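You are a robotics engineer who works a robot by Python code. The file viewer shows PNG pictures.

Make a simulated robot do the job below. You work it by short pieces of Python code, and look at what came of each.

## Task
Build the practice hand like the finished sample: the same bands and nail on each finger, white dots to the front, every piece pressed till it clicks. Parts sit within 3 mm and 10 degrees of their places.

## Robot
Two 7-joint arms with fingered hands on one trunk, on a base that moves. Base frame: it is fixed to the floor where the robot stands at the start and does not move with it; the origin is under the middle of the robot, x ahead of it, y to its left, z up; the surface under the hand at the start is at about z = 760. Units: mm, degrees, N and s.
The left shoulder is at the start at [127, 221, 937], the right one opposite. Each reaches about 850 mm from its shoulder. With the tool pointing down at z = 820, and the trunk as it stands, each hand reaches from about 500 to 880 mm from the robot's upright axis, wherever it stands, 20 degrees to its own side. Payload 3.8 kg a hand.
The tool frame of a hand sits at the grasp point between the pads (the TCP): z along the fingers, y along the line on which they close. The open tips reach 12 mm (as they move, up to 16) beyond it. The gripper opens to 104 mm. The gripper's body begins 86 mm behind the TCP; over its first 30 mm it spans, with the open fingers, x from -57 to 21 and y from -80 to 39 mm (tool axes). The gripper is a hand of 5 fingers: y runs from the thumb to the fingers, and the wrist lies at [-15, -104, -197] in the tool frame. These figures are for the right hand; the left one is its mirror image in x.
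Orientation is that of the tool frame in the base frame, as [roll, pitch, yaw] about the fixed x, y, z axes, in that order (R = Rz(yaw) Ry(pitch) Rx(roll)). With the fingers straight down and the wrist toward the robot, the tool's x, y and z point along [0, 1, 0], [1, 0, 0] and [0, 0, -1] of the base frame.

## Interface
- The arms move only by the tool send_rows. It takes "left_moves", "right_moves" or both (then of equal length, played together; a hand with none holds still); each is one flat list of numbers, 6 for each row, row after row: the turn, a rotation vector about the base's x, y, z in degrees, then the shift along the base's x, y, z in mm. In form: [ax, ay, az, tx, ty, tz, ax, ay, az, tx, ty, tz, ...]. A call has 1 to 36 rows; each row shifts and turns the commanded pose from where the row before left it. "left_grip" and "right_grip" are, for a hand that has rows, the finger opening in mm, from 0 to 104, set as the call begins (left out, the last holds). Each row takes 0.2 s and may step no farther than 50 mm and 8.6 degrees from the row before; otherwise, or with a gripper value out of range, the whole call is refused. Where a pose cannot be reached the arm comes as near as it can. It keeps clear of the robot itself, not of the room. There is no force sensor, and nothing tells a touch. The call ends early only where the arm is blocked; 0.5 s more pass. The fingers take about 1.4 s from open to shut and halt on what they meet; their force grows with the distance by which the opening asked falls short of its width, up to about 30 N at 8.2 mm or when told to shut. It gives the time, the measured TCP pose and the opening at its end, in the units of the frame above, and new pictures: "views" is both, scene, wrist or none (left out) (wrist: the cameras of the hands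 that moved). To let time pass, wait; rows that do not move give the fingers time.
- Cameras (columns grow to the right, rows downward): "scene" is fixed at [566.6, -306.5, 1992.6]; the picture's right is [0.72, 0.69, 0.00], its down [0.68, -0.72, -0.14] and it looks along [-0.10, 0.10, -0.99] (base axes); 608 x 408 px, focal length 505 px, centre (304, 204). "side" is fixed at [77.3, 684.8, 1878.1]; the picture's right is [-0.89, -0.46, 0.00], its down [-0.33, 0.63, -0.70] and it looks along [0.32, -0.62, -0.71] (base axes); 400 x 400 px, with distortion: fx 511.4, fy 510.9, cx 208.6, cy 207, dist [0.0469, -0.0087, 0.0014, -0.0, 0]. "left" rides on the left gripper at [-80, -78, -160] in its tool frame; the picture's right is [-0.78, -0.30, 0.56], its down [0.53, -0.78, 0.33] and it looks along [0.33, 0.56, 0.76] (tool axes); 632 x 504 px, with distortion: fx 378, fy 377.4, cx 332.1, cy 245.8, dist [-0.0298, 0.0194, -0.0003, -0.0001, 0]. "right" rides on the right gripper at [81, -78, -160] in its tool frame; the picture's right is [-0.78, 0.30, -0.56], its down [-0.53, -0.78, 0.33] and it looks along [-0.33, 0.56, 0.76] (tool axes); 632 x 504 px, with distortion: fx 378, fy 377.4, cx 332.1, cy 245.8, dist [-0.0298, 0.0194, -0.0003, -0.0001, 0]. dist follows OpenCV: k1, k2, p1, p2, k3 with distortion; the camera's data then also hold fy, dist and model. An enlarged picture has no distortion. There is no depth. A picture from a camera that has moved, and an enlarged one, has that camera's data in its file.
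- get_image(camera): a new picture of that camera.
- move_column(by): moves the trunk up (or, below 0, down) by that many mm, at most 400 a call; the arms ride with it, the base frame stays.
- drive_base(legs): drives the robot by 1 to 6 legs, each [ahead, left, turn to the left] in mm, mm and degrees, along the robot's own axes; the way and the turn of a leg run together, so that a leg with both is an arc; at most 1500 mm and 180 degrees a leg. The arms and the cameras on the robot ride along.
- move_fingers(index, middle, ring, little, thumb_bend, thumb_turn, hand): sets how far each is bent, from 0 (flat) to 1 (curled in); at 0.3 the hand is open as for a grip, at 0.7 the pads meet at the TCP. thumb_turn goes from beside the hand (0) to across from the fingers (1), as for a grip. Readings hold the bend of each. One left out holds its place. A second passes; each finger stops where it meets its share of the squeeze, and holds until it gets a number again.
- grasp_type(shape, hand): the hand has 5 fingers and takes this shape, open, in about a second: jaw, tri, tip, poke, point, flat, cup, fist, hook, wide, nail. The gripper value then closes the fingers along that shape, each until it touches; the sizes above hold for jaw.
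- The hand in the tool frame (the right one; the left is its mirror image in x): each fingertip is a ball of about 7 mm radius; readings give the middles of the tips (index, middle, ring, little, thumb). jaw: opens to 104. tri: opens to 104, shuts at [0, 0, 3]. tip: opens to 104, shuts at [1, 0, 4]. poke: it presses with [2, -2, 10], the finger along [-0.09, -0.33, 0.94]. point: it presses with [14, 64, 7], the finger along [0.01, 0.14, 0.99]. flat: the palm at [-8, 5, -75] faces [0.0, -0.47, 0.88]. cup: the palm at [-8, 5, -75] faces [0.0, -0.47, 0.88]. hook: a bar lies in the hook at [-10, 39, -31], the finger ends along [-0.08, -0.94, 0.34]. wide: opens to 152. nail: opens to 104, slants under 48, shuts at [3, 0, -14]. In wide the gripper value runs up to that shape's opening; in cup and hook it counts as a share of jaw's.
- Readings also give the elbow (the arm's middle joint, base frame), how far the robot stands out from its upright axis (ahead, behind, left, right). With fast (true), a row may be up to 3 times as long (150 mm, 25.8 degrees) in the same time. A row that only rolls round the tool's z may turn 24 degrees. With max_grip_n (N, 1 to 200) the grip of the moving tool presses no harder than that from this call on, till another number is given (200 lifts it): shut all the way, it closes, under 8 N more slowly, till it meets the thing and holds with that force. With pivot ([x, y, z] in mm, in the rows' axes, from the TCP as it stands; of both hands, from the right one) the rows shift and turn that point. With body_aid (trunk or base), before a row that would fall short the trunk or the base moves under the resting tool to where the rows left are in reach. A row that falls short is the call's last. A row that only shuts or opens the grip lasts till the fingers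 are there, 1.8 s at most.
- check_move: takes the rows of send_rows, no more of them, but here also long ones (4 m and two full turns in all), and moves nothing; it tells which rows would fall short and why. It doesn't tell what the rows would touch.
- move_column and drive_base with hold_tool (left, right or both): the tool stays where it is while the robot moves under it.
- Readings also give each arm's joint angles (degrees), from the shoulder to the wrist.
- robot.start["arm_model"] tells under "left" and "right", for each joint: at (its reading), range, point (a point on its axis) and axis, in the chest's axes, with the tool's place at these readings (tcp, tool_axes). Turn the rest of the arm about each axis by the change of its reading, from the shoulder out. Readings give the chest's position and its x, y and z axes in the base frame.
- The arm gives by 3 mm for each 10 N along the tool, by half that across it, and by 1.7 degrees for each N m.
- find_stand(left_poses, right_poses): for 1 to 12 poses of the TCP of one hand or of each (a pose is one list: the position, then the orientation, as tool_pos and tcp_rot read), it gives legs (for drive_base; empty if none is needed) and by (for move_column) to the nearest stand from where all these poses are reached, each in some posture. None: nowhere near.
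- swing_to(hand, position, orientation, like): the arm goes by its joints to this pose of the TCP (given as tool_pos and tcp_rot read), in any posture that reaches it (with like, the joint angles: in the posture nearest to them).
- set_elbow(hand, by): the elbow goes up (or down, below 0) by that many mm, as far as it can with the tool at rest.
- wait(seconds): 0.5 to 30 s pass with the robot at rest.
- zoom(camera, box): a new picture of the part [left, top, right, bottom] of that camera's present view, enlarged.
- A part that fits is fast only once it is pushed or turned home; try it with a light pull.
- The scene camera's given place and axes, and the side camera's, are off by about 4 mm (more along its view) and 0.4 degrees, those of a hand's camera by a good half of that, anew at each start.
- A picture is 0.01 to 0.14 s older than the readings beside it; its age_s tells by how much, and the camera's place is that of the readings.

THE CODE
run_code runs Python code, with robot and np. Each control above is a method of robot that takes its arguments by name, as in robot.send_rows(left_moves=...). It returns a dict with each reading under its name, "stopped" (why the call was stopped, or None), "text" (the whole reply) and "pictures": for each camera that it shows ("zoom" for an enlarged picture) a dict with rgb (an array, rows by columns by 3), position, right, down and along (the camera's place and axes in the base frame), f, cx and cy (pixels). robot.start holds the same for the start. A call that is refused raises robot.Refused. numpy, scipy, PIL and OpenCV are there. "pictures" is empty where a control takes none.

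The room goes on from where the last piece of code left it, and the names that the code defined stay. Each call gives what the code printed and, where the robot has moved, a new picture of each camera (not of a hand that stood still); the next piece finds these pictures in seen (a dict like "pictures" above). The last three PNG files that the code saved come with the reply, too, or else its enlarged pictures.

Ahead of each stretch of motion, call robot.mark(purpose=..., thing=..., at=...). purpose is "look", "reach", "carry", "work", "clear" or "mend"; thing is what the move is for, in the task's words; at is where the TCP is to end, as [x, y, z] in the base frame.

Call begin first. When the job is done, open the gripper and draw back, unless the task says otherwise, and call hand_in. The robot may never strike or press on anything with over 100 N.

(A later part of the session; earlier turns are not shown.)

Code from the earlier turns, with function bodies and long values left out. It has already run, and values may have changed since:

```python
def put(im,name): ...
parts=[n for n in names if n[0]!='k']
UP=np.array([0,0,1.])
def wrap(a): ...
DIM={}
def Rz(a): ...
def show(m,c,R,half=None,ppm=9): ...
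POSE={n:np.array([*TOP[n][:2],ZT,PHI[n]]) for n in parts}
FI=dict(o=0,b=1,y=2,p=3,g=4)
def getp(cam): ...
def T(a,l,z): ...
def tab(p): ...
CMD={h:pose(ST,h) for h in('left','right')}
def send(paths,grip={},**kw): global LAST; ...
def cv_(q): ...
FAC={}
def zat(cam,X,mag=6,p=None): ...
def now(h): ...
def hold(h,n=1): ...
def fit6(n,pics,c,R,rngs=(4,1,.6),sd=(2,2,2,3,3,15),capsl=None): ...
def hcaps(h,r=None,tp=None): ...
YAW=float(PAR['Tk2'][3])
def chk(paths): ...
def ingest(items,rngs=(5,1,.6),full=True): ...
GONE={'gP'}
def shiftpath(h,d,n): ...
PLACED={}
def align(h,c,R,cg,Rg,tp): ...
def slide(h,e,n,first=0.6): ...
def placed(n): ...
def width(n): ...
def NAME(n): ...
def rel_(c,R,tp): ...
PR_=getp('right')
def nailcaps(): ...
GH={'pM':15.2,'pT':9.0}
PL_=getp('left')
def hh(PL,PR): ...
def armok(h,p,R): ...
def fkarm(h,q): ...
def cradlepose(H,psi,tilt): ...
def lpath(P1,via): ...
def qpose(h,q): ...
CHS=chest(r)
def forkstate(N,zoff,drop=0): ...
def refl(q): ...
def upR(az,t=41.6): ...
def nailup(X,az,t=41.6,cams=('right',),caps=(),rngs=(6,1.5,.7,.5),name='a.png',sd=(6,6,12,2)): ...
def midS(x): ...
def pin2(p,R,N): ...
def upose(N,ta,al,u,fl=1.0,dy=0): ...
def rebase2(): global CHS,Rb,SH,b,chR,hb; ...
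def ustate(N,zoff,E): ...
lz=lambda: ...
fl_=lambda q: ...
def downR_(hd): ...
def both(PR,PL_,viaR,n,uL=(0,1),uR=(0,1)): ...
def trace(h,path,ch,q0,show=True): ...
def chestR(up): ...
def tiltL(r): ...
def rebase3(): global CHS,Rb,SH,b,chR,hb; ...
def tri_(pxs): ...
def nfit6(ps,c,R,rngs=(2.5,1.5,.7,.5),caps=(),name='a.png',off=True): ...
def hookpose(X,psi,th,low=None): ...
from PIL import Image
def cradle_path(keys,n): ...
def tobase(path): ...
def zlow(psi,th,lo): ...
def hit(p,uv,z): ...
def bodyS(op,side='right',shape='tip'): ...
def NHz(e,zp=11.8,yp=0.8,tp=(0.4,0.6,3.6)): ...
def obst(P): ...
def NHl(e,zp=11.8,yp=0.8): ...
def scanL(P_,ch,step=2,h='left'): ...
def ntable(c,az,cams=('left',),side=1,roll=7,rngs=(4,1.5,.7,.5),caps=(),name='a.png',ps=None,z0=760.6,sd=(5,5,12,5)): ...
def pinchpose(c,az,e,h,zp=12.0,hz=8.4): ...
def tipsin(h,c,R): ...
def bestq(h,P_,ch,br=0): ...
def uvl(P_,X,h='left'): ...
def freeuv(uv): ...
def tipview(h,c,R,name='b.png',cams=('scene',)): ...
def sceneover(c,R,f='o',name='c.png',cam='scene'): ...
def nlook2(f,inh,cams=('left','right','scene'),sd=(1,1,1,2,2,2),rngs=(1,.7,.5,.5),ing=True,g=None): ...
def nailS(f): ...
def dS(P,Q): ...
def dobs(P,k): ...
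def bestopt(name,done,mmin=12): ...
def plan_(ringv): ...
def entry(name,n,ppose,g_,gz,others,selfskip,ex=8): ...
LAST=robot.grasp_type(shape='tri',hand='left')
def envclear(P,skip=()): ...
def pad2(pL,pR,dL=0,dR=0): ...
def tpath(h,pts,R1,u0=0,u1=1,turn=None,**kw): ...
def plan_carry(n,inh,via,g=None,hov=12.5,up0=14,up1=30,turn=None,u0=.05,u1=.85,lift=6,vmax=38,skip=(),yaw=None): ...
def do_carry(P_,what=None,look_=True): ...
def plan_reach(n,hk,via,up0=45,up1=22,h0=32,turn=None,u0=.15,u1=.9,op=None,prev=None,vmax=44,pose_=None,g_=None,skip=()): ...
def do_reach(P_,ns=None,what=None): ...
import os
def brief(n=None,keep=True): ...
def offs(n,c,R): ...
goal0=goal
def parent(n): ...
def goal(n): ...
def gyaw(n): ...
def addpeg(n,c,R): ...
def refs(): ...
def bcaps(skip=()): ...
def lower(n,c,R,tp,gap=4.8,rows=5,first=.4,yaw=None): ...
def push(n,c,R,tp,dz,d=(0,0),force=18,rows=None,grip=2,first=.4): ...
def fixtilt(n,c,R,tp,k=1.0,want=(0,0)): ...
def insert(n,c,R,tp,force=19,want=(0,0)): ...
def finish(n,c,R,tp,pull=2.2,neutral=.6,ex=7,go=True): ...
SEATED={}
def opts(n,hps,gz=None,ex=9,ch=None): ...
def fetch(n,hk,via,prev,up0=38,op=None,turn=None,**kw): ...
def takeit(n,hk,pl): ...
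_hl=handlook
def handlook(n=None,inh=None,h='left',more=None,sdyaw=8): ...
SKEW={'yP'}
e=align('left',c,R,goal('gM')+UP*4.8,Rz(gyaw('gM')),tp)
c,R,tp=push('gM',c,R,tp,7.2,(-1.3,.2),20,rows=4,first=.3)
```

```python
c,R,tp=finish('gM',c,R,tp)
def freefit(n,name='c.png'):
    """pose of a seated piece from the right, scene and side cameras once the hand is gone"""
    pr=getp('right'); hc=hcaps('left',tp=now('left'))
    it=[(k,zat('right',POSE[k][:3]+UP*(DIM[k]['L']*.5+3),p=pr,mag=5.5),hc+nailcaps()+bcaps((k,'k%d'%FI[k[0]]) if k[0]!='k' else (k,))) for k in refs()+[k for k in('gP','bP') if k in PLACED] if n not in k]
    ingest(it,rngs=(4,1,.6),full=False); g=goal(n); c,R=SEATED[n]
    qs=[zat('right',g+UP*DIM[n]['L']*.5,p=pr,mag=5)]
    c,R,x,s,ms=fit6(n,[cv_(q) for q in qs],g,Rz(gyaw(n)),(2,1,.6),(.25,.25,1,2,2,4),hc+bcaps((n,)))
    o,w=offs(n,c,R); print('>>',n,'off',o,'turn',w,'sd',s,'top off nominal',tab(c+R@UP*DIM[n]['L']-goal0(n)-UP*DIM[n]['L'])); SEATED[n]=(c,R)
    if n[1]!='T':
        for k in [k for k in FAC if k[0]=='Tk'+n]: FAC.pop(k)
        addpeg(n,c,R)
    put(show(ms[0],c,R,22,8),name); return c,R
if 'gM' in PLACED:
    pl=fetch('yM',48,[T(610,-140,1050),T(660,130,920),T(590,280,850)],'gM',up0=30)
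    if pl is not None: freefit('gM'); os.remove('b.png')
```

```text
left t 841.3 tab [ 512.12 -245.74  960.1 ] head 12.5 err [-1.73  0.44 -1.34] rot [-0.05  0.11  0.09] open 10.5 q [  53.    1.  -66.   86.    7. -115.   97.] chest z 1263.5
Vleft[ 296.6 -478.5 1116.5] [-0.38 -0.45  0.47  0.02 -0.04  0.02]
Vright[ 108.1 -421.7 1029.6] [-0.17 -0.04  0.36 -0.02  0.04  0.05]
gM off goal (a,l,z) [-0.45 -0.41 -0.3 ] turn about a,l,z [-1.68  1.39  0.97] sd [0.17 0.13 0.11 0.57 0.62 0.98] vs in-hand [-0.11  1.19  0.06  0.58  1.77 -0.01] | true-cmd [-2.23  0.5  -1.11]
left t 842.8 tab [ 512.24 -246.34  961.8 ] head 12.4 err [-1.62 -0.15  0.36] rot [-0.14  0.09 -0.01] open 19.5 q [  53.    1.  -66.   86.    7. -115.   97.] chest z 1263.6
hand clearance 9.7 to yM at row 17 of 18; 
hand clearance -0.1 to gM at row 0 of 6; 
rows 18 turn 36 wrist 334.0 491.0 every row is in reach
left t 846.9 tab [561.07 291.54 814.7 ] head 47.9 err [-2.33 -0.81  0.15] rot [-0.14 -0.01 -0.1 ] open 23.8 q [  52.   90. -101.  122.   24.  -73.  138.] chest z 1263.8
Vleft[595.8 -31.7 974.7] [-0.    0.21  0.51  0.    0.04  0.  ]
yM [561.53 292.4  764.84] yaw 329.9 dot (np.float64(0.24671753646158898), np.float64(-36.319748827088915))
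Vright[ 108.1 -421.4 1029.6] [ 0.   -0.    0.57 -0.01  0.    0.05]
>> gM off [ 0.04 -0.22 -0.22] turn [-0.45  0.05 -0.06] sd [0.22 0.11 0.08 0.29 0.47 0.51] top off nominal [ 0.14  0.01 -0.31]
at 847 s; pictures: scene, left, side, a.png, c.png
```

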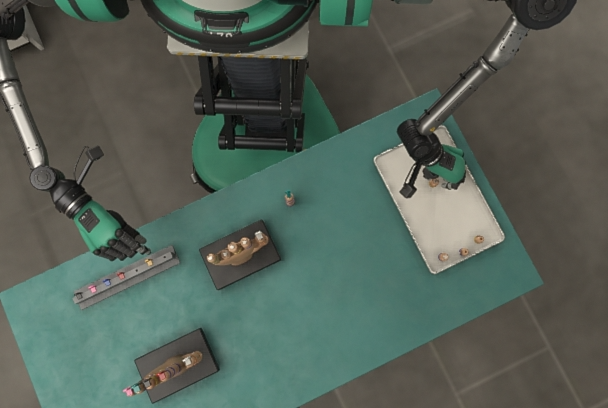

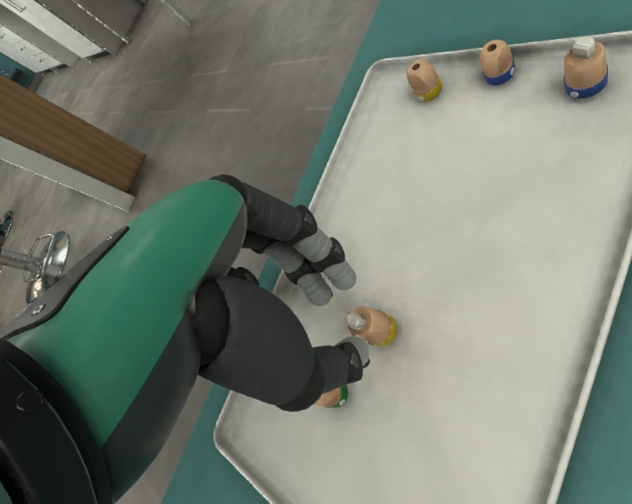

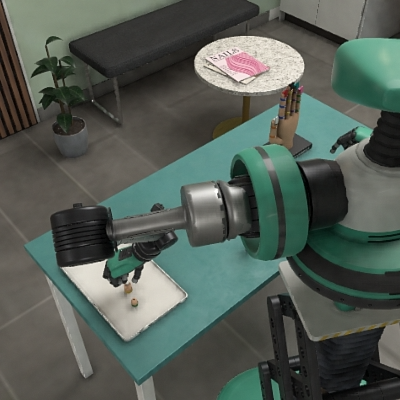

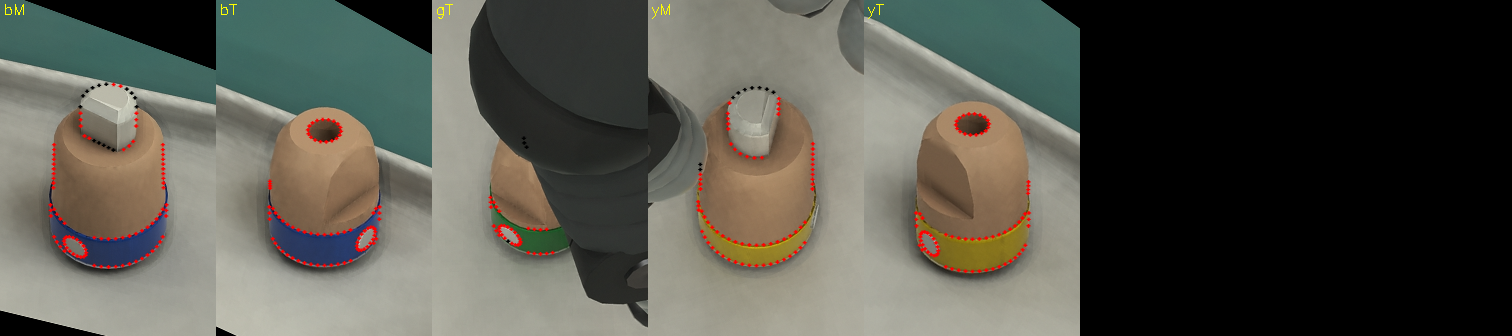

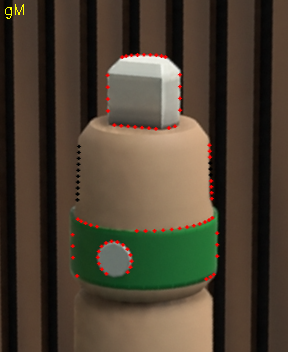

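```python
INH=takeit('yM',48,pl)
if 'yM' in GONE:
    PC=plan_carry('yM',INH,[T(620,270,860),T(680,150,900),T(650,-100,1060)],up0=35,turn=-171,u0=.12,u1=.85,yaw=gyaw('yM'))
    print([o and o[0] for o in trace('left',PC['path'][::3],CHS,LAST['left_joint angles'])])
```

```text
left t 848.0 tab [562.8  291.77 781.3 ] head 47.9 err [-1.85 -0.43 -1.32] rot [-0.21 -0.11 -0.2 ] open 23.8 q [  50.   85. -102.  116.   22.  -71.  141.] chest z 1263.8
yM in hand: base [ 0.98 -0.8  17.98] axis [ 0.  0. -1.] change [-1.01  0.05  0.1  -0.02 -0.01 -0.03] sd [0.05 0.16 0.26 0.1  0.09 0.49] tips [[-8.9, 18.7, 4.2], [8.7, 18.9, 4.3], [0.2, -20.1, 2.9]]
left t 849.3 tab [562.7  291.74 781.6 ] head 47.9 err [-1.94 -0.47 -1.02] rot [-0.21 -0.11 -0.2 ] open 12.8 q [  50.   85. -102.  116.   22.  -71.  141.] chest z 1263.8
yM in hand: base [ 0.46  0.86 17.9 ] axis [ 0.01  0.01 -1.  ] change [ 1.33  1.12  0.08 -0.72  0.03  1.02] sd [0.11 0.18 0.29 0.31 0.24 1.6 ] tips [[-8.4, 11.7, 3.9], [8.4, 13.8, 4.1], [0.1, -13.7, 3.1]]
hand clearance 15.9 to yP at row 28 of 29; piece 6.1 to yP at row 28
rows 29 turn -170 head -122 wrist 320.0 473.0 every row is in reach
[[40.0, 88.0, -90.0, 120.0, 23.0, -73.0, 138.0], [16.0, 86.0, -53.0, 124.0, 28.0, -80.0, 126.0], [29.0, 87.0, -60.0, 128.0, 26.0, -72.0, 106.0], [40.0, 87.0, -66.0, 129.0, 29.0, -60.0, 85.0], [67.0, 86.0, -88.0, 128.0, 41.0, -48.0, 59.0], [80.0, 81.0, -96.0, 123.0, 63.0, -41.0, 25.0], [84.0, 72.0, -95.0, 115.0, 89.0, -43.0, -11.0], [85.0, 60.0, -92.0, 104.0, 107.0, -52.0, -38.0], [90.0, 43.0, -94.0, 94.0, 116.0, -59.0, -52.0], [90.0, 36.0, -97.0, 93.0, 115.0, -54.0, -47.0]]
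at 849 s; pictures: scene, left, side, a.png
```

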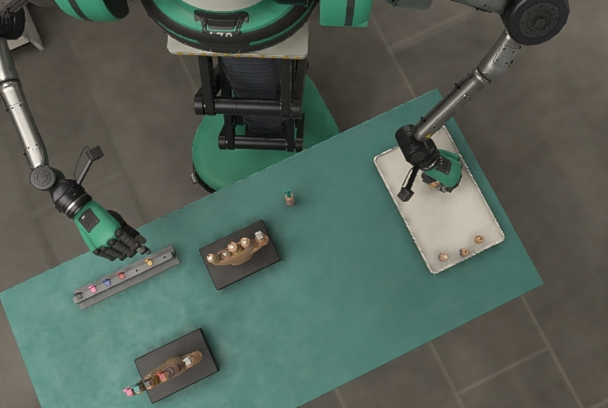

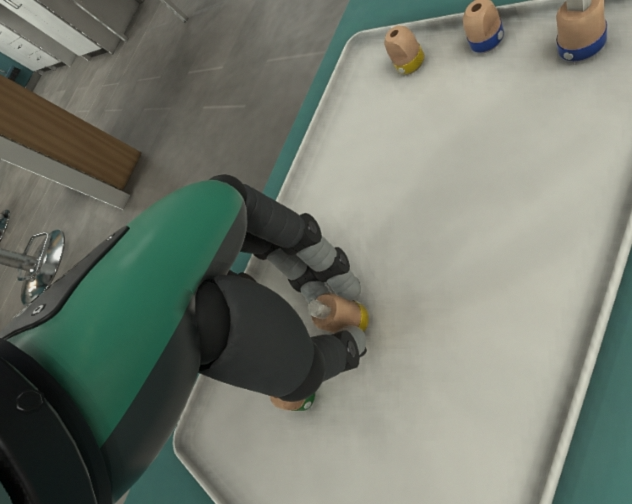

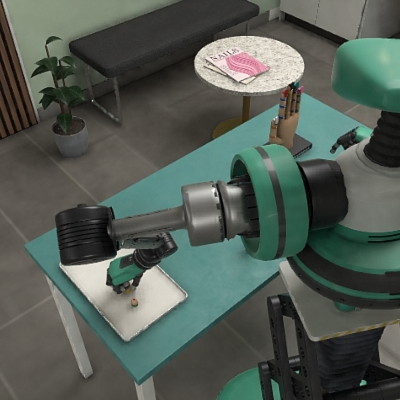

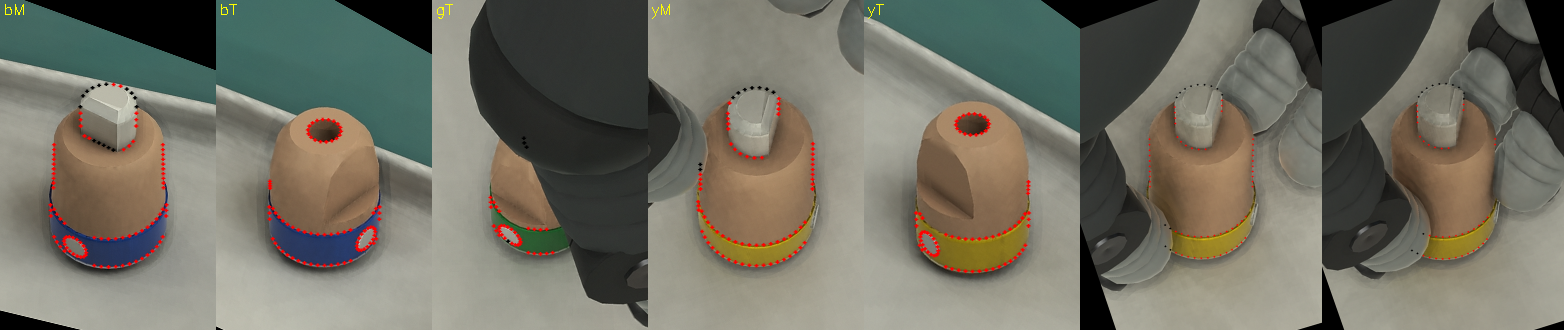

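```python
c,R,tp=do_carry(PC); brief('yM'); print(tab(goal('yM')-goal0('yM')),gyaw('yM'))
```

```text
left t 850.1 tab [563.23 292.04 787.  ] head 47.9 err [-1.41 -0.16 -1.62] rot [-0.21 -0.11 -0.2 ] open 14.1 q [  50.   86. -102.  117.   22.  -71.  140.] chest z 1263.8
yM in hand: base [ 0.22  0.25 17.15] axis [ 0.03  0.03 -1.  ] change [-0.14 -0.65  0.74 -1.5  -0.72  0.3 ] sd [0.12 0.49 0.86 0.38 0.28 0.97] tips [[-8.7, 12.8, 3.5], [8.8, 13.3, 4.4], [0.1, -15.1, 3.5]]
left t 856.3 tab [ 511.97 -195.55  998.9 ] head -122.0 err [-3.12  0.21 -0.31] rot [0.05 0.08 0.33] open 13.8 q [ 80.  36. -85.  93. 105. -60. -44.] chest z 1263.5
Vright[ 108.1 -421.7 1029.7] [-0.07 -0.07  0.24 -0.02  0.03  0.05]
Vleft[ 423.4 -253.6 1157.7] [-0.59 -0.21 -0.3   0.    0.    0.03]
yM off goal (a,l,z) [ 0.16 -1.22 12.04] turn about a,l,z [ 0.4  -0.55  4.9 ] sd [0.09 0.08 0.03 0.18 0.2  0.52] vs in-hand [-0.51  0.47 -0.07  0.37  0.59  3.26] | true-cmd [-2.15 -0.78 -0.09]
[-0.39 -0.86 -0.06] 160.5460458603382
at 856 s; pictures: scene, left, side, d.png
```

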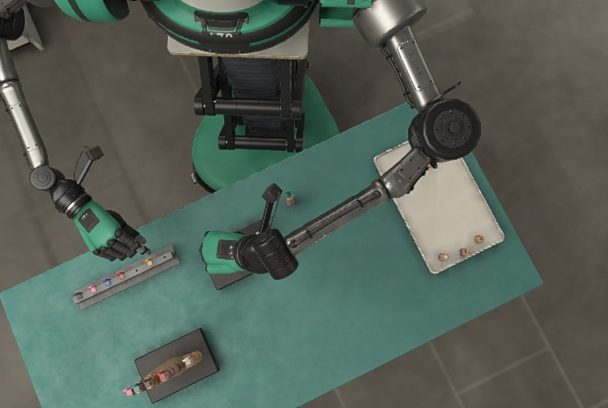

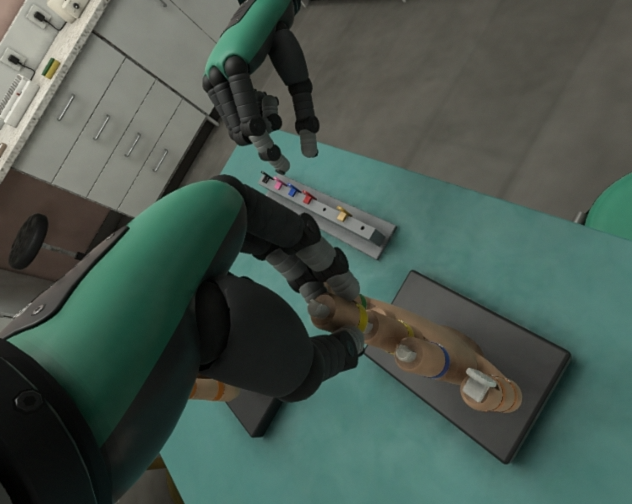

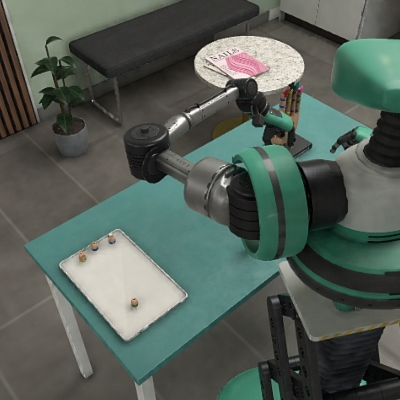

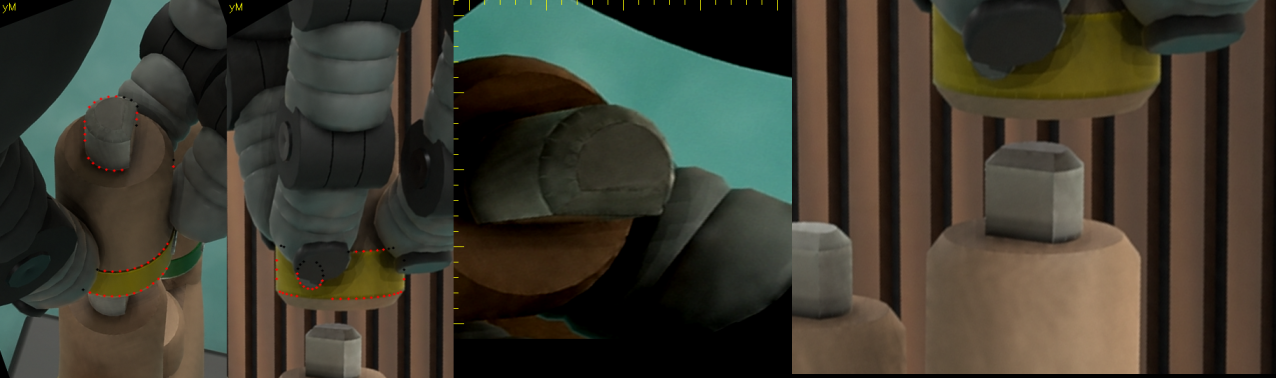

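```python
c,R,tp=insert('yM',c,R,tp,want=(-.5,.3)); brief('yM')
```

```text
left t 857.5 tab [ 513.99 -196.08  992.9 ] head -125.7 err [-1.2  -1.68  0.93] rot [0.06 0.17 0.14] open 13.9 q [ 79.  35. -84.  90. 107. -62. -50.] chest z 1263.6
Vright[ 107.8 -421.3 1029.6] [ 0.04 -0.16  0.43 -0.03 -0.    0.05]
Vleft[ 432.4 -253.3 1152.9] [-0.07  0.76  0.42  0.01  0.02  0.  ]
yM off goal (a,l,z) [0.23 0.14 6.85] turn about a,l,z [ 0.48 -0.27  1.01] sd [0.09 0.08 0.03 0.19 0.21 0.59] vs in-hand [-0.09 -0.1   0.43 -0.37  0.3  -0.23] | true-cmd [-2.01 -0.76  1.53]
left t 858.6 tab [ 511.5  -194.02  988.4 ] head -125.7 err [-3.78  0.21  5.35] rot [0.08 0.04 0.13] open 11.8 q [ 78.  35. -84.  90. 107. -61. -50.] chest z 1264.8
Vright[ 107.8 -420.4 1030.4] [ 0.01  0.53  0.25 -0.04 -0.    0.06]
Vleft[ 433.4 -252.  1148.6] [ 0.04 -0.56  1.13  0.03 -0.    0.03]
yM off goal (a,l,z) [ 0.11 -0.3   3.66] turn about a,l,z [-0.18 -2.2   1.68] sd [0.11 0.1  0.04 0.23 0.23 0.68] vs in-hand [-0.46  0.29  0.64  0.36  1.83  0.73] | true-cmd [-2.69 -1.    6.61]
side correction [0.7  0.09]
left t 859.5 tab [ 514.16 -194.83  984.5 ] head -125.7 err [-1.83 -0.7   8.4 ] rot [-0.26 -0.09  0.14] open 11.8 q [ 78.  35. -84.  90. 106. -61. -51.] chest z 1263.1
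Vright[ 107.4 -420.  1030.5] [-0.    0.44  0.18 -0.03 -0.    0.05]
Vleft[ 433.6 -251.1 1142.1] [-1.26 -0.41 -0.13 -0.02 -0.    0.05]
yM off goal (a,l,z) [ 0.29  0.08 -0.33] turn about a,l,z [ 1.17 -0.73  2.3 ] sd [0.13 0.14 0.04 0.31 0.26 0.93] vs in-hand [ 0.53 -0.14  0.49 -1.56 -1.48  0.61] | true-cmd [-2.68 -0.75  9.08]
at 860 s; pictures: scene, left, side, d.png
```

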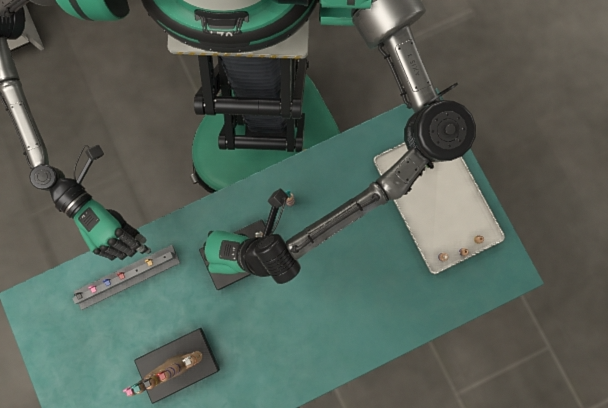

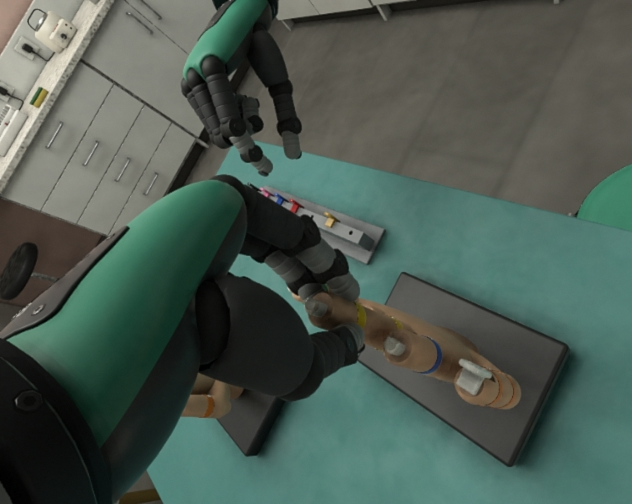

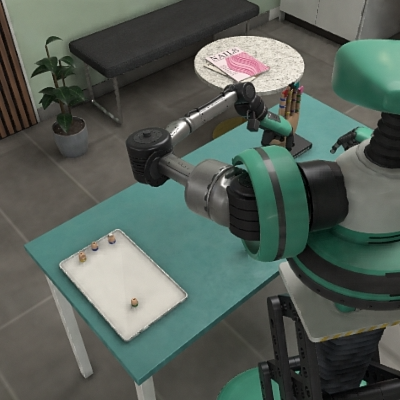

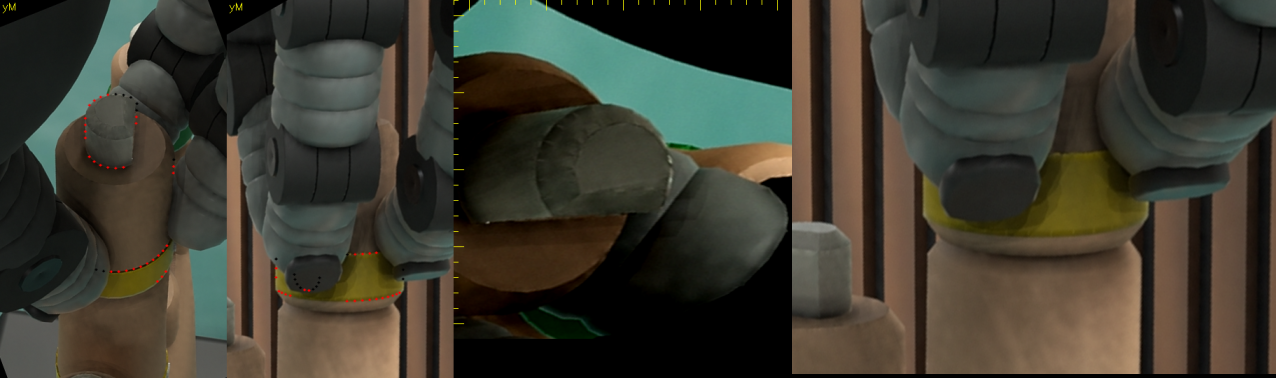

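```python
def fitplaced(n,cams=('right',),sd=(.3,.3,1,2,2,3)):
    hc=hcaps('left',tp=now('left')); g=goal(n); qs=[zat(cam,g+UP*DIM[n]['L']*.5,p={'right':PR_,'left':PL_}.get(cam),mag=5 if cam in('left','right') else 10) for cam in cams]
    c_,R_,x,s,ms=fit6(n,[cv_(q) for q in qs if q is not None],g,Rz(YAW),(2,1,.6),sd,hc+[(goal(n)+UP*(DIM[n]['L']+6),11)]+bcaps((n,'k%d'%FI[n[0]])))
    print('  ',n,*offs(n,c_,R_),'sd',s[3:5]); return c_,R_,ms
_=fitplaced('yP')
c,R,tp=push('yM',c,R,tp,0.3,(.7,1.3),20,rows=3,first=1); _=fitplaced('yP'); brief('yP')
```

```text
yP [-0.18 -0.03  0.15] [ 1.56 -0.69  3.1 ] sd [0.36 0.56]
left t 860.4 tab [ 514.35 -194.76  983.2 ] head -125.8 err [-2.34 -1.93  7.4 ] rot [-0.34 -0.03  0.04] open 11.6 q [ 78.  35. -84.  90. 107. -61. -51.] chest z 1263.0
Vleft[ 433.3 -251.9 1141.9] [-0.46  0.1  -0.71 -0.02  0.03  0.01]
Vright[ 107.3 -420.2 1030.5] [-0.06  0.4   0.26 -0.03 -0.    0.05]
yM off goal (a,l,z) [ 0.35  0.36 -0.42] turn about a,l,z [ 0.59 -0.57  2.76] sd [0.13 0.15 0.04 0.32 0.26 0.95] vs in-hand [ 0.02  0.08  0.39  0.61 -0.17  0.48] | true-cmd [-3.32 -1.7   8.9 ]
   yP [-0.22  0.1   0.11] [ 2.07 -0.31  3.52] sd [0.37 0.6 ]
at 860 s; pictures: scene, side, d.png
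```

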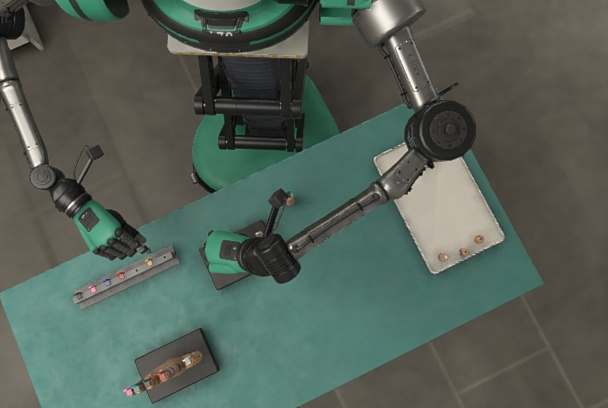

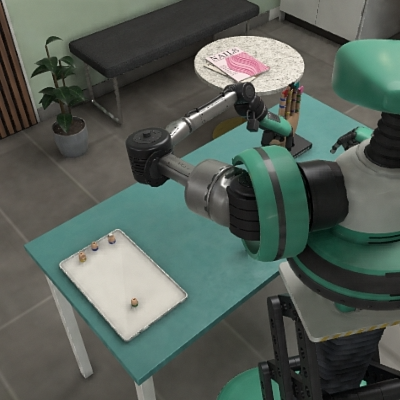

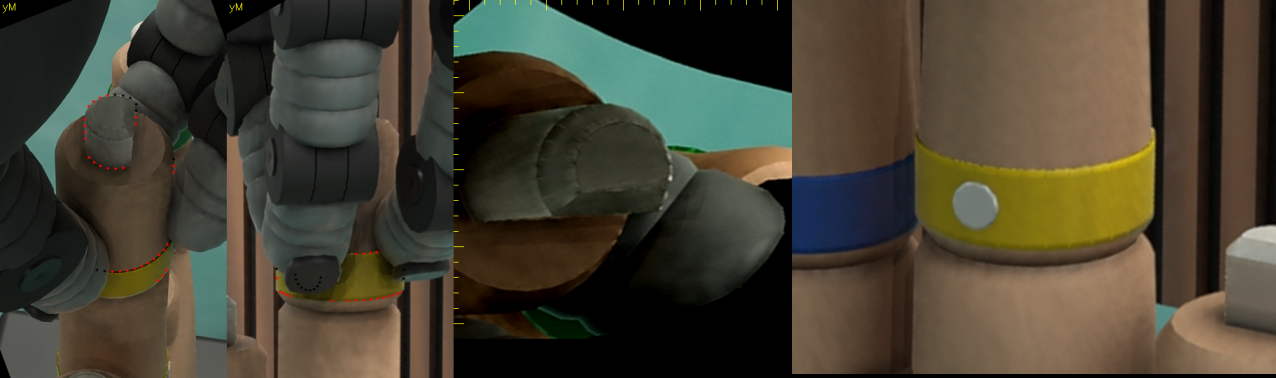

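```python
def finish(n,c,R,tp,pull=2.2,neutral=.6,ex=7,d=(0,0)):
    inh=rel_(c,R,tp); dz=(tp[0]-CMD['left'][0])[2]-neutral+pull+1.0
    send(dict(left=shiftpath('left',T(d[0],d[1],dz),3)),dict(left=max(2,width(n)-8)),max_grip_n=8)
    c,R,tp=handlook(n,(inh[0]+[0,0,1.5],inh[1]),sdyaw=1); o,w=offs(n,c,R)
    if o[2]>.7: print('NOT RELEASED'); return c,R,tp
    robot.mark(purpose='clear',thing=NAME(n),at=[float(x) for x in CMD['left'][0]+UP*40])
    send(dict(left=hold('left')),dict(left=width(n)+ex)); placed(n); SEATED[n]=(c,R)
    if n[1]!='T': addpeg(n,c,R)
    return c,R,tp
c,R,tp=finish('yM',c,R,tp,d=(-.7,-1.1)); SKEW.add('yM')
GH['gT']=9.7; opts('gT',range(-120,-10,10)); print(tab(POSE['gT'][:3]),wrap(YAW-POSE['gT'][3])); os.remove('a.png')
```

```text
left t 861.5 tab [ 514.01 -194.14  986.4 ] head -125.5 err [-1.98 -0.21 -0.9 ] rot [0.2  0.2  0.33] open 11.8 q [ 78.  35. -84.  90. 106. -62. -50.] chest z 1263.8
Vleft[ 434.5 -253.7 1144.6] [ 0.04 -0.6  -0.65 -0.01  0.06  0.01]
Vright[ 108.7 -421.6 1029.1] [ 0.4  -0.59 -0.46  0.05  0.    0.01]
yM off goal (a,l,z) [ 0.43  0.75 -0.35] turn about a,l,z [0.04 0.43 3.21] sd [0.12 0.11 0.04 0.23 0.24 0.55] vs in-hand [ 0.48 -0.13 -0.08  1.   -0.86  0.33] | true-cmd [-1.97 -0.45 -0.95]
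left t 863.0 tab [ 513.8  -194.44  985.6 ] head -125.6 err [-2.19 -0.5  -1.7 ] rot [0.14 0.12 0.23] open 21.8 q [ 78.  35. -84.  90. 106. -62. -50.] chest z 1263.9
gT -120 -43 pick 42.5 rim | place 9.3 yM 30 49
gT -110 -33 pick 39.9 rim | place 6.0 yM 27 52
gT -100 -23 pick 38.0 rim | place 3.8 yM 26 53
gT -90 -13 pick 36.7 rim | place 3.0 yM 25 54
gT -80 -3 pick 36.1 rim | place 3.8 yM 24 54
gT -70 7 pick 36.3 rim | place 6.0 yM 24 54
gT -60 17 pick 36.8 rim | place 9.3 yM 24 52
gT -50 27 pick 35.5 rim | place 13.2 yM 24 48
gT -40 37 pick 35.2 rim | place 17.5 yM 26 44
gT -30 47 pick 35.6 rim | place 17.4 yM 29 41
gT -20 57 pick 35.6 rim | place 12.4 yM 31 37
[515.2  305.85 764.88] -77.03683323042219
at 863 s; pictures: scene, left, side, b.png
```

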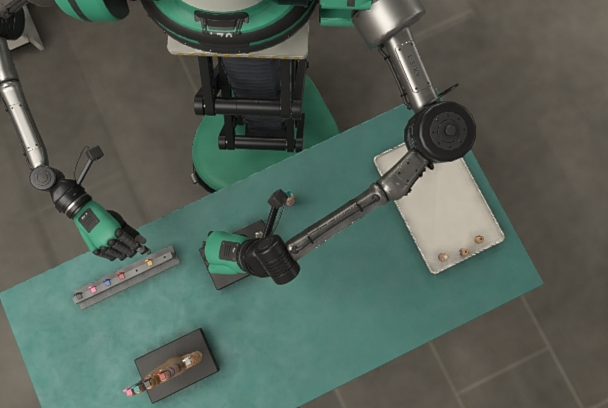

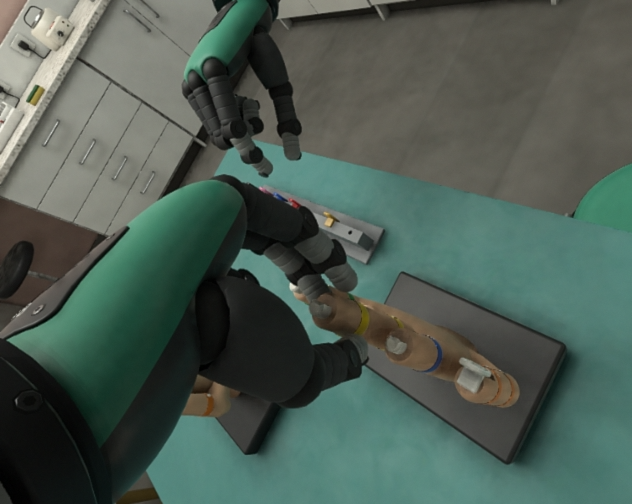

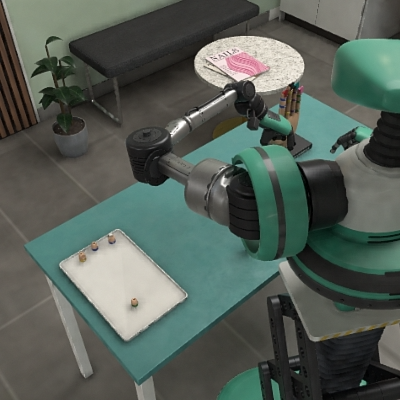

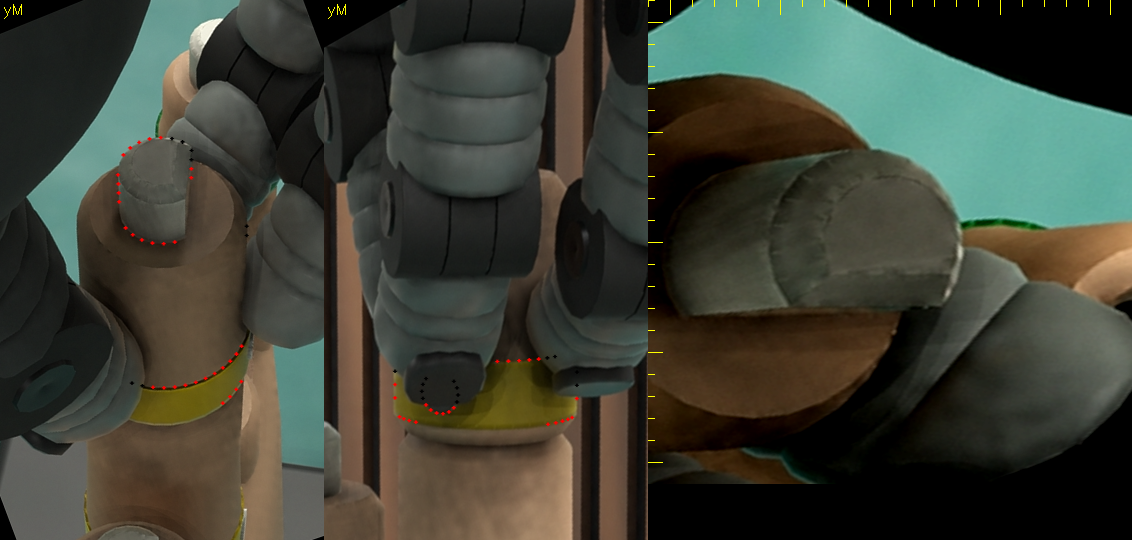

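```python
pl=fetch('gT',15,[T(610,-120,1070),T(680,130,920),T(580,300,850)],'yM',up0=34,op=width('gT')+10)
if pl is not None:
    PR_=getp('right'); it=[(k,zat('right',POSE[k][:3]+UP*(DIM[k]['L']*.5+3),p=PR_,mag=5.5),nailcaps()+bcaps((k,'k%d'%FI[k[0]]) if k[0]!='k' else (k,))) for k in('oT','kbP','k3','kgM','gP','bP')]; ingest(it,rngs=(4,1,.6),full=False)
    cP,RP,_=fitplaced('yP')
    for k in [k for k in FAC if k[0]=='TkyP']: FAC.pop(k)
    addpeg('yP',cP,RP); freefit('yM'); print(tab(goal('yM')-goal0('yM'))); os.remove('b.png') if os.path.exists('b.png') else 0
```

```text
hand clearance 11.1 to yP at row 0 of 25; 
hand clearance -1.2 to yM at row 0 of 6; 
rows 25 turn 141 wrist 302.0 479.0 every row is in reach
left t 868.4 tab [514.13 305.99 808.5 ] head 14.9 err [-2.89  0.24 -1.08] rot [-0.05 -0.22 -0.1 ] open 21.9 q [  58.  103. -119.  129.   -6.  -51.  126.] chest z 1262.6
Vleft[503.1  31.2 967.9] [-0.6   0.04  0.03 -0.06 -0.04 -0.08]
gT [515.2  305.84 764.87] yaw 235.9 dot (np.float64(0.7761176842191673), np.float64(-124.36208127602507))
Vright[ 109.  -421.3 1029. ] [ 0.52 -0.39 -0.31  0.06 -0.02  0.01]
   yP [-0.11 -0.08 -0.01] [ 0.19 -0.28  2.24] sd [0.44 0.57]
Vright[ 109.  -421.3 1029. ] [ 0.46 -0.42 -0.36  0.06 -0.01  0.02]
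>> yM off [-0.02 -0.06 -0.37] turn [0.14 0.41 3.31] sd [0.2  0.13 0.05 0.22 0.32 0.42] top off nominal [-0.14 -0.36 -0.38]
[-0.32 -0.23 -0.01]
at 868 s; pictures: scene, left, side, a.png, c.png
```

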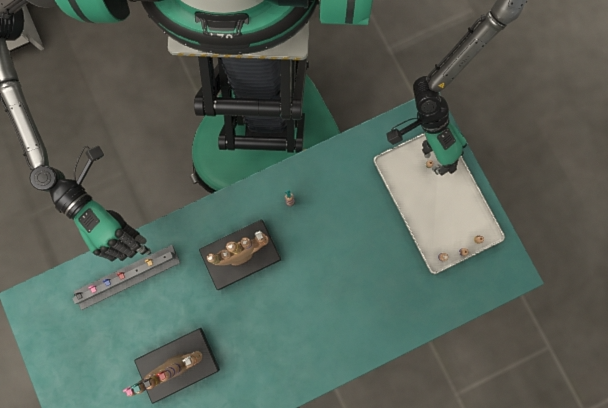

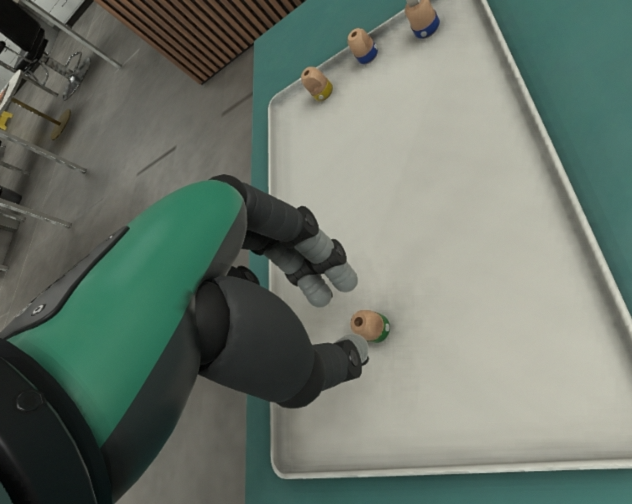

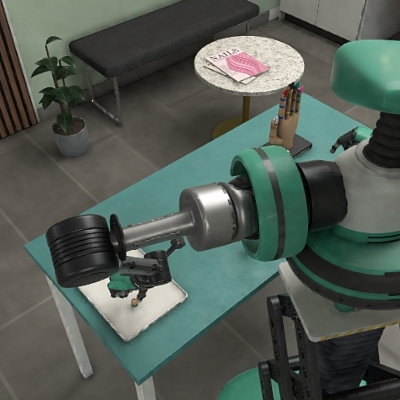

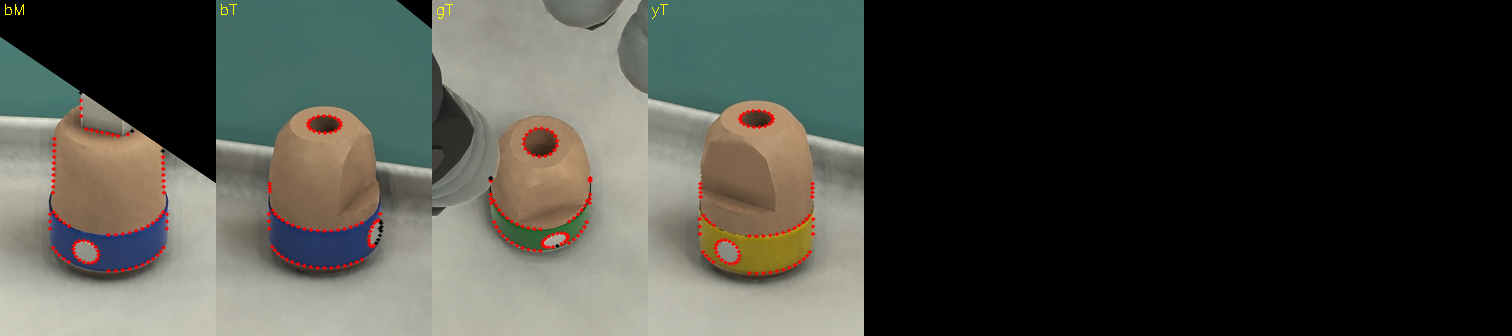

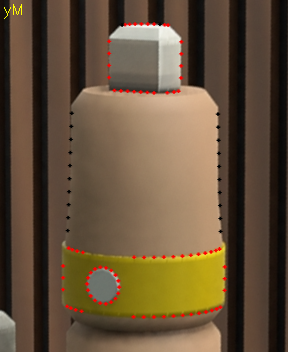

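```python
SKEW.clear(); 
for k in [k for k in FAC if k[0] in('ByP','ByM')]: FAC.pop(k)
INH=takeit('gT',15,pl); put(np.array(Image.open('a.png'))[:,-484:],'a.png')
if 'gT' in GONE:
    PC=plan_carry('gT',INH,[T(590,290,850),T(690,150,900),T(650,-170,1050)],up0=30,u0=.12,u1=.85,yaw=gyaw('gT'))
```

```text
left t 869.5 tab [516.26 305.72 776.7 ] head 15.3 err [-1.8   0.09 -1.31] rot [-0.24 -0.06  0.15] open 21.9 q [  57.   96. -122.  123.   -9.  -52.  132.] chest z 1262.6
gT in hand: base [ 0.51 -0.25 13.21] axis [-0. -0. -1.] change [-0.39 -0.15 -0.21 -0.02  0.06 -0.19] sd [0.15 0.05 0.24 0.09 0.09 0.31] tips [[-9.1, 18.4, 3.9], [8.7, 18.4, 4.6], [0.8, -18.8, 2.3]]
left t 870.8 tab [516.23 305.82 777.2 ] head 15.5 err [-1.83  0.18 -0.81] rot [-0.28 -0.28  0.35] open 10.7 q [  57.   97. -122.  123.   -8.  -52.  132.] chest z 1262.6
gT in hand: base [ 0.51  1.31 13.14] axis [-0.02  0.04 -1.  ] change [-0.75  1.37  0.07 -2.67 -0.09  2.06] sd [0.17 0.12 0.29 0.33 0.32 0.62] tips [[-7.9, 11.9, 4.5], [9.5, 13.3, 4.4], [0.8, -12.3, 2.5]]
hand clearance 9.4 to yM at row 18 of 22; piece 6.0 to gM at row 21
rows 22 turn -79 head -64 wrist 311.0 427.0 every row is in reach
at 871 s; pictures: scene, left, side, a.png
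```

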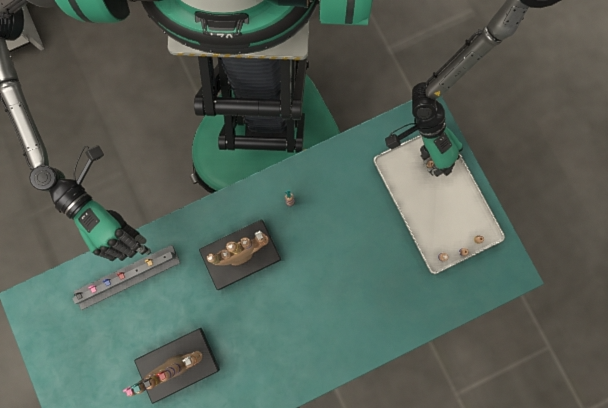

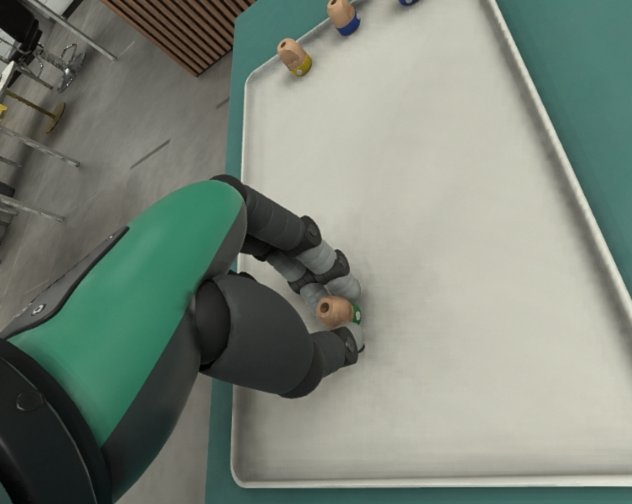

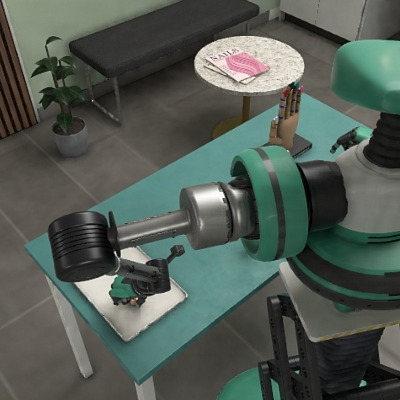

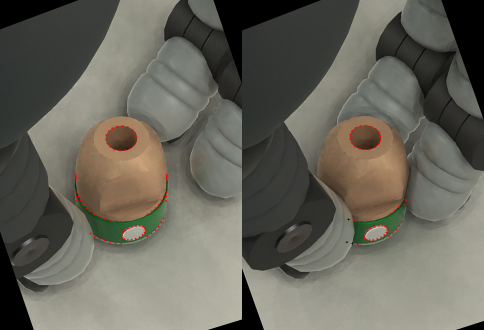

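```python
PC=plan_carry('gT',INH,[T(590,290,850),T(700,130,910),T(670,-260,1050)],up0=30,u0=.1,u1=.75,yaw=gyaw('gT'))
c,R,tp=do_carry(PC); brief('gT')
```

```text
hand clearance 11.4 to gM at row 21 of 22; piece 6.0 to gM at row 21
rows 22 turn -79 head -64 wrist 315.0 427.0 every row is in reach
left t 871.7 tab [515.39 305.5  783.7 ] head 15.5 err [-2.68 -0.13 -0.31] rot [-0.28 -0.28  0.35] open 10.6 q [  57.   98. -121.  124.   -8.  -52.  131.] chest z 1262.6
gT in hand: base [ 0.45  0.98 12.77] axis [-0.03  0.04 -1.  ] change [ 0.2  -0.29  0.35 -0.29  0.39  0.25] sd [0.41 0.21 0.77 0.31 0.47 0.53] tips [[-8.0, 11.1, 3.4], [9.5, 13.3, 4.4], [0.1, -12.7, 2.6]]
left t 876.6 tab [ 512.   -244.29  989.3 ] head -63.5 err [-2.17  0.58 -0.97] rot [ 0.13 -0.05  0.17] open 10.2 q [ 84.  30. -93. 105.  54. -58.  49.] chest z 1265.3
Vleft[ 304.2 -340.3 1150.1] [ 0.01 -0.38  0.38 -0.02 -0.03  0.03]
Vright[ 108.6 -421.4 1028.9] [ 0.42 -0.56 -0.39  0.06 -0.   -0.  ]
gT off goal (a,l,z) [ 0.16  0.46 12.65] turn about a,l,z [ 2.74  0.03 -2.92] sd [0.05 0.09 0.04 0.27 0.25 0.54] vs in-hand [-0.06  0.   -0.25  0.06 -0.14 -3.06] | true-cmd [-1.8   0.4   0.71]
at 877 s; pictures: scene, left, side, d.png
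```

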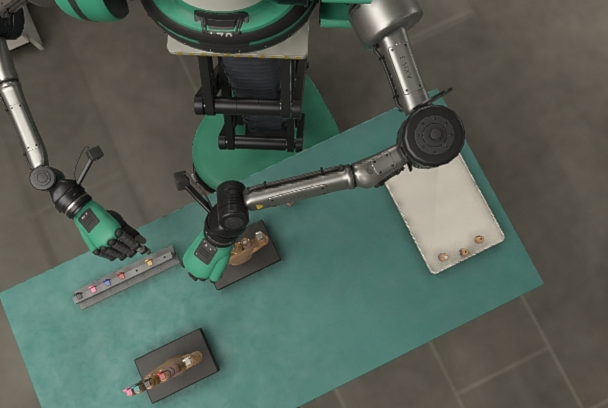

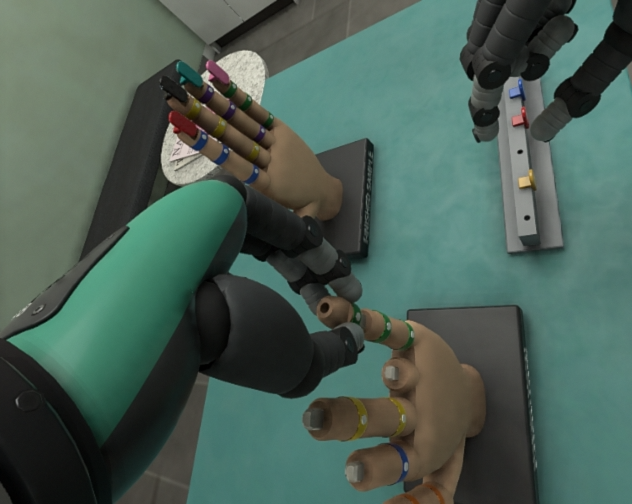

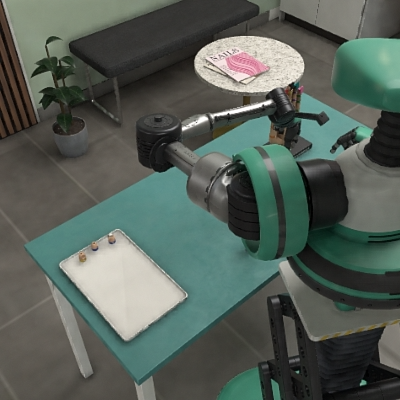

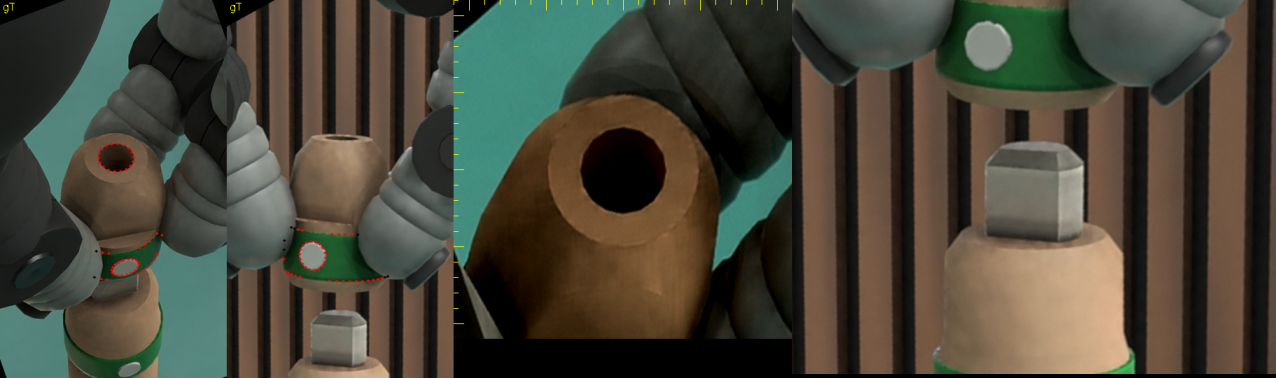

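```python
c,R,tp=insert('gT',c,R,tp); brief('gT')
```

```text
left t 877.8 tab [ 511.76 -245.34  983.5 ] head -60.8 err [-2.18 -0.6   1.14] rot [-0.    0.29 -0.25] open 10.4 q [ 82.  32. -93. 106.  49. -56.  54.] chest z 1265.4
Vright[ 108.5 -421.1 1029. ] [ 0.42 -0.59 -0.4   0.04 -0.01  0.01]
Vleft[ 304.4 -337.8 1142. ] [ 0.44 -0.13 -0.    0.   -0.05  0.06]
gT off goal (a,l,z) [-0.01  0.11  6.56] turn about a,l,z [ 1.47 -0.86  0.6 ] sd [0.06 0.1  0.04 0.29 0.26 0.58] vs in-hand [-0.08 -0.49  0.65 -1.6   1.08  0.89] | true-cmd [-1.8   0.07  1.81]
left t 878.9 tab [ 511.51 -242.98  977.3 ] head -60.8 err [-2.53  1.6   3.29] rot [-0.22  0.05 -0.24] open 10.0 q [ 81.  32. -93. 106.  48. -56.  54.] chest z 1265.3
Vleft[ 303.4 -337.3 1136.1] [0.24 0.77 0.12 0.02 0.01 0.03]
Vright[ 107.9 -420.  1029.7] [ 0.37 -0.18  0.15 -0.09  0.09 -0.04]
gT off goal (a,l,z) [ 0.26 -0.67  4.18] turn about a,l,z [-0.18 -0.16  2.  ] sd [0.07 0.15 0.07 0.41 0.31 0.74] vs in-hand [-1.03  1.14  3.69  1.49 -0.74  1.44] | true-cmd [-2.61  0.35  4.11]
side correction [ 0.02 -0.02]
left t 880.3 tab [ 512.04 -246.09  972.3 ] head -60.4 err [-2.01 -1.49  8.27] rot [-0.47 -0.32  0.16] open 10.6 q [ 82.  31. -95. 106.  47. -55.  56.] chest z 1263.7
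Vleft[ 302.9 -337.3 1128.3] [-0.28 -0.6  -0.73 -0.04  0.09  0.08]
Vright[ 107.7 -419.8 1029.9] [ 0.46 -0.09  0.23 -0.07  0.07 -0.03]
gT off goal (a,l,z) [ 0.97 -1.41 -0.08] turn about a,l,z [-1.54 -0.91  3.42] sd [0.08 0.16 0.08 0.43 0.36 0.79] vs in-hand [ 0.14 -0.49  1.04  1.09  0.3   1.12] | true-cmd [-1.84 -0.84  8.75]
at 880 s; pictures: scene, left, side, d.png
```

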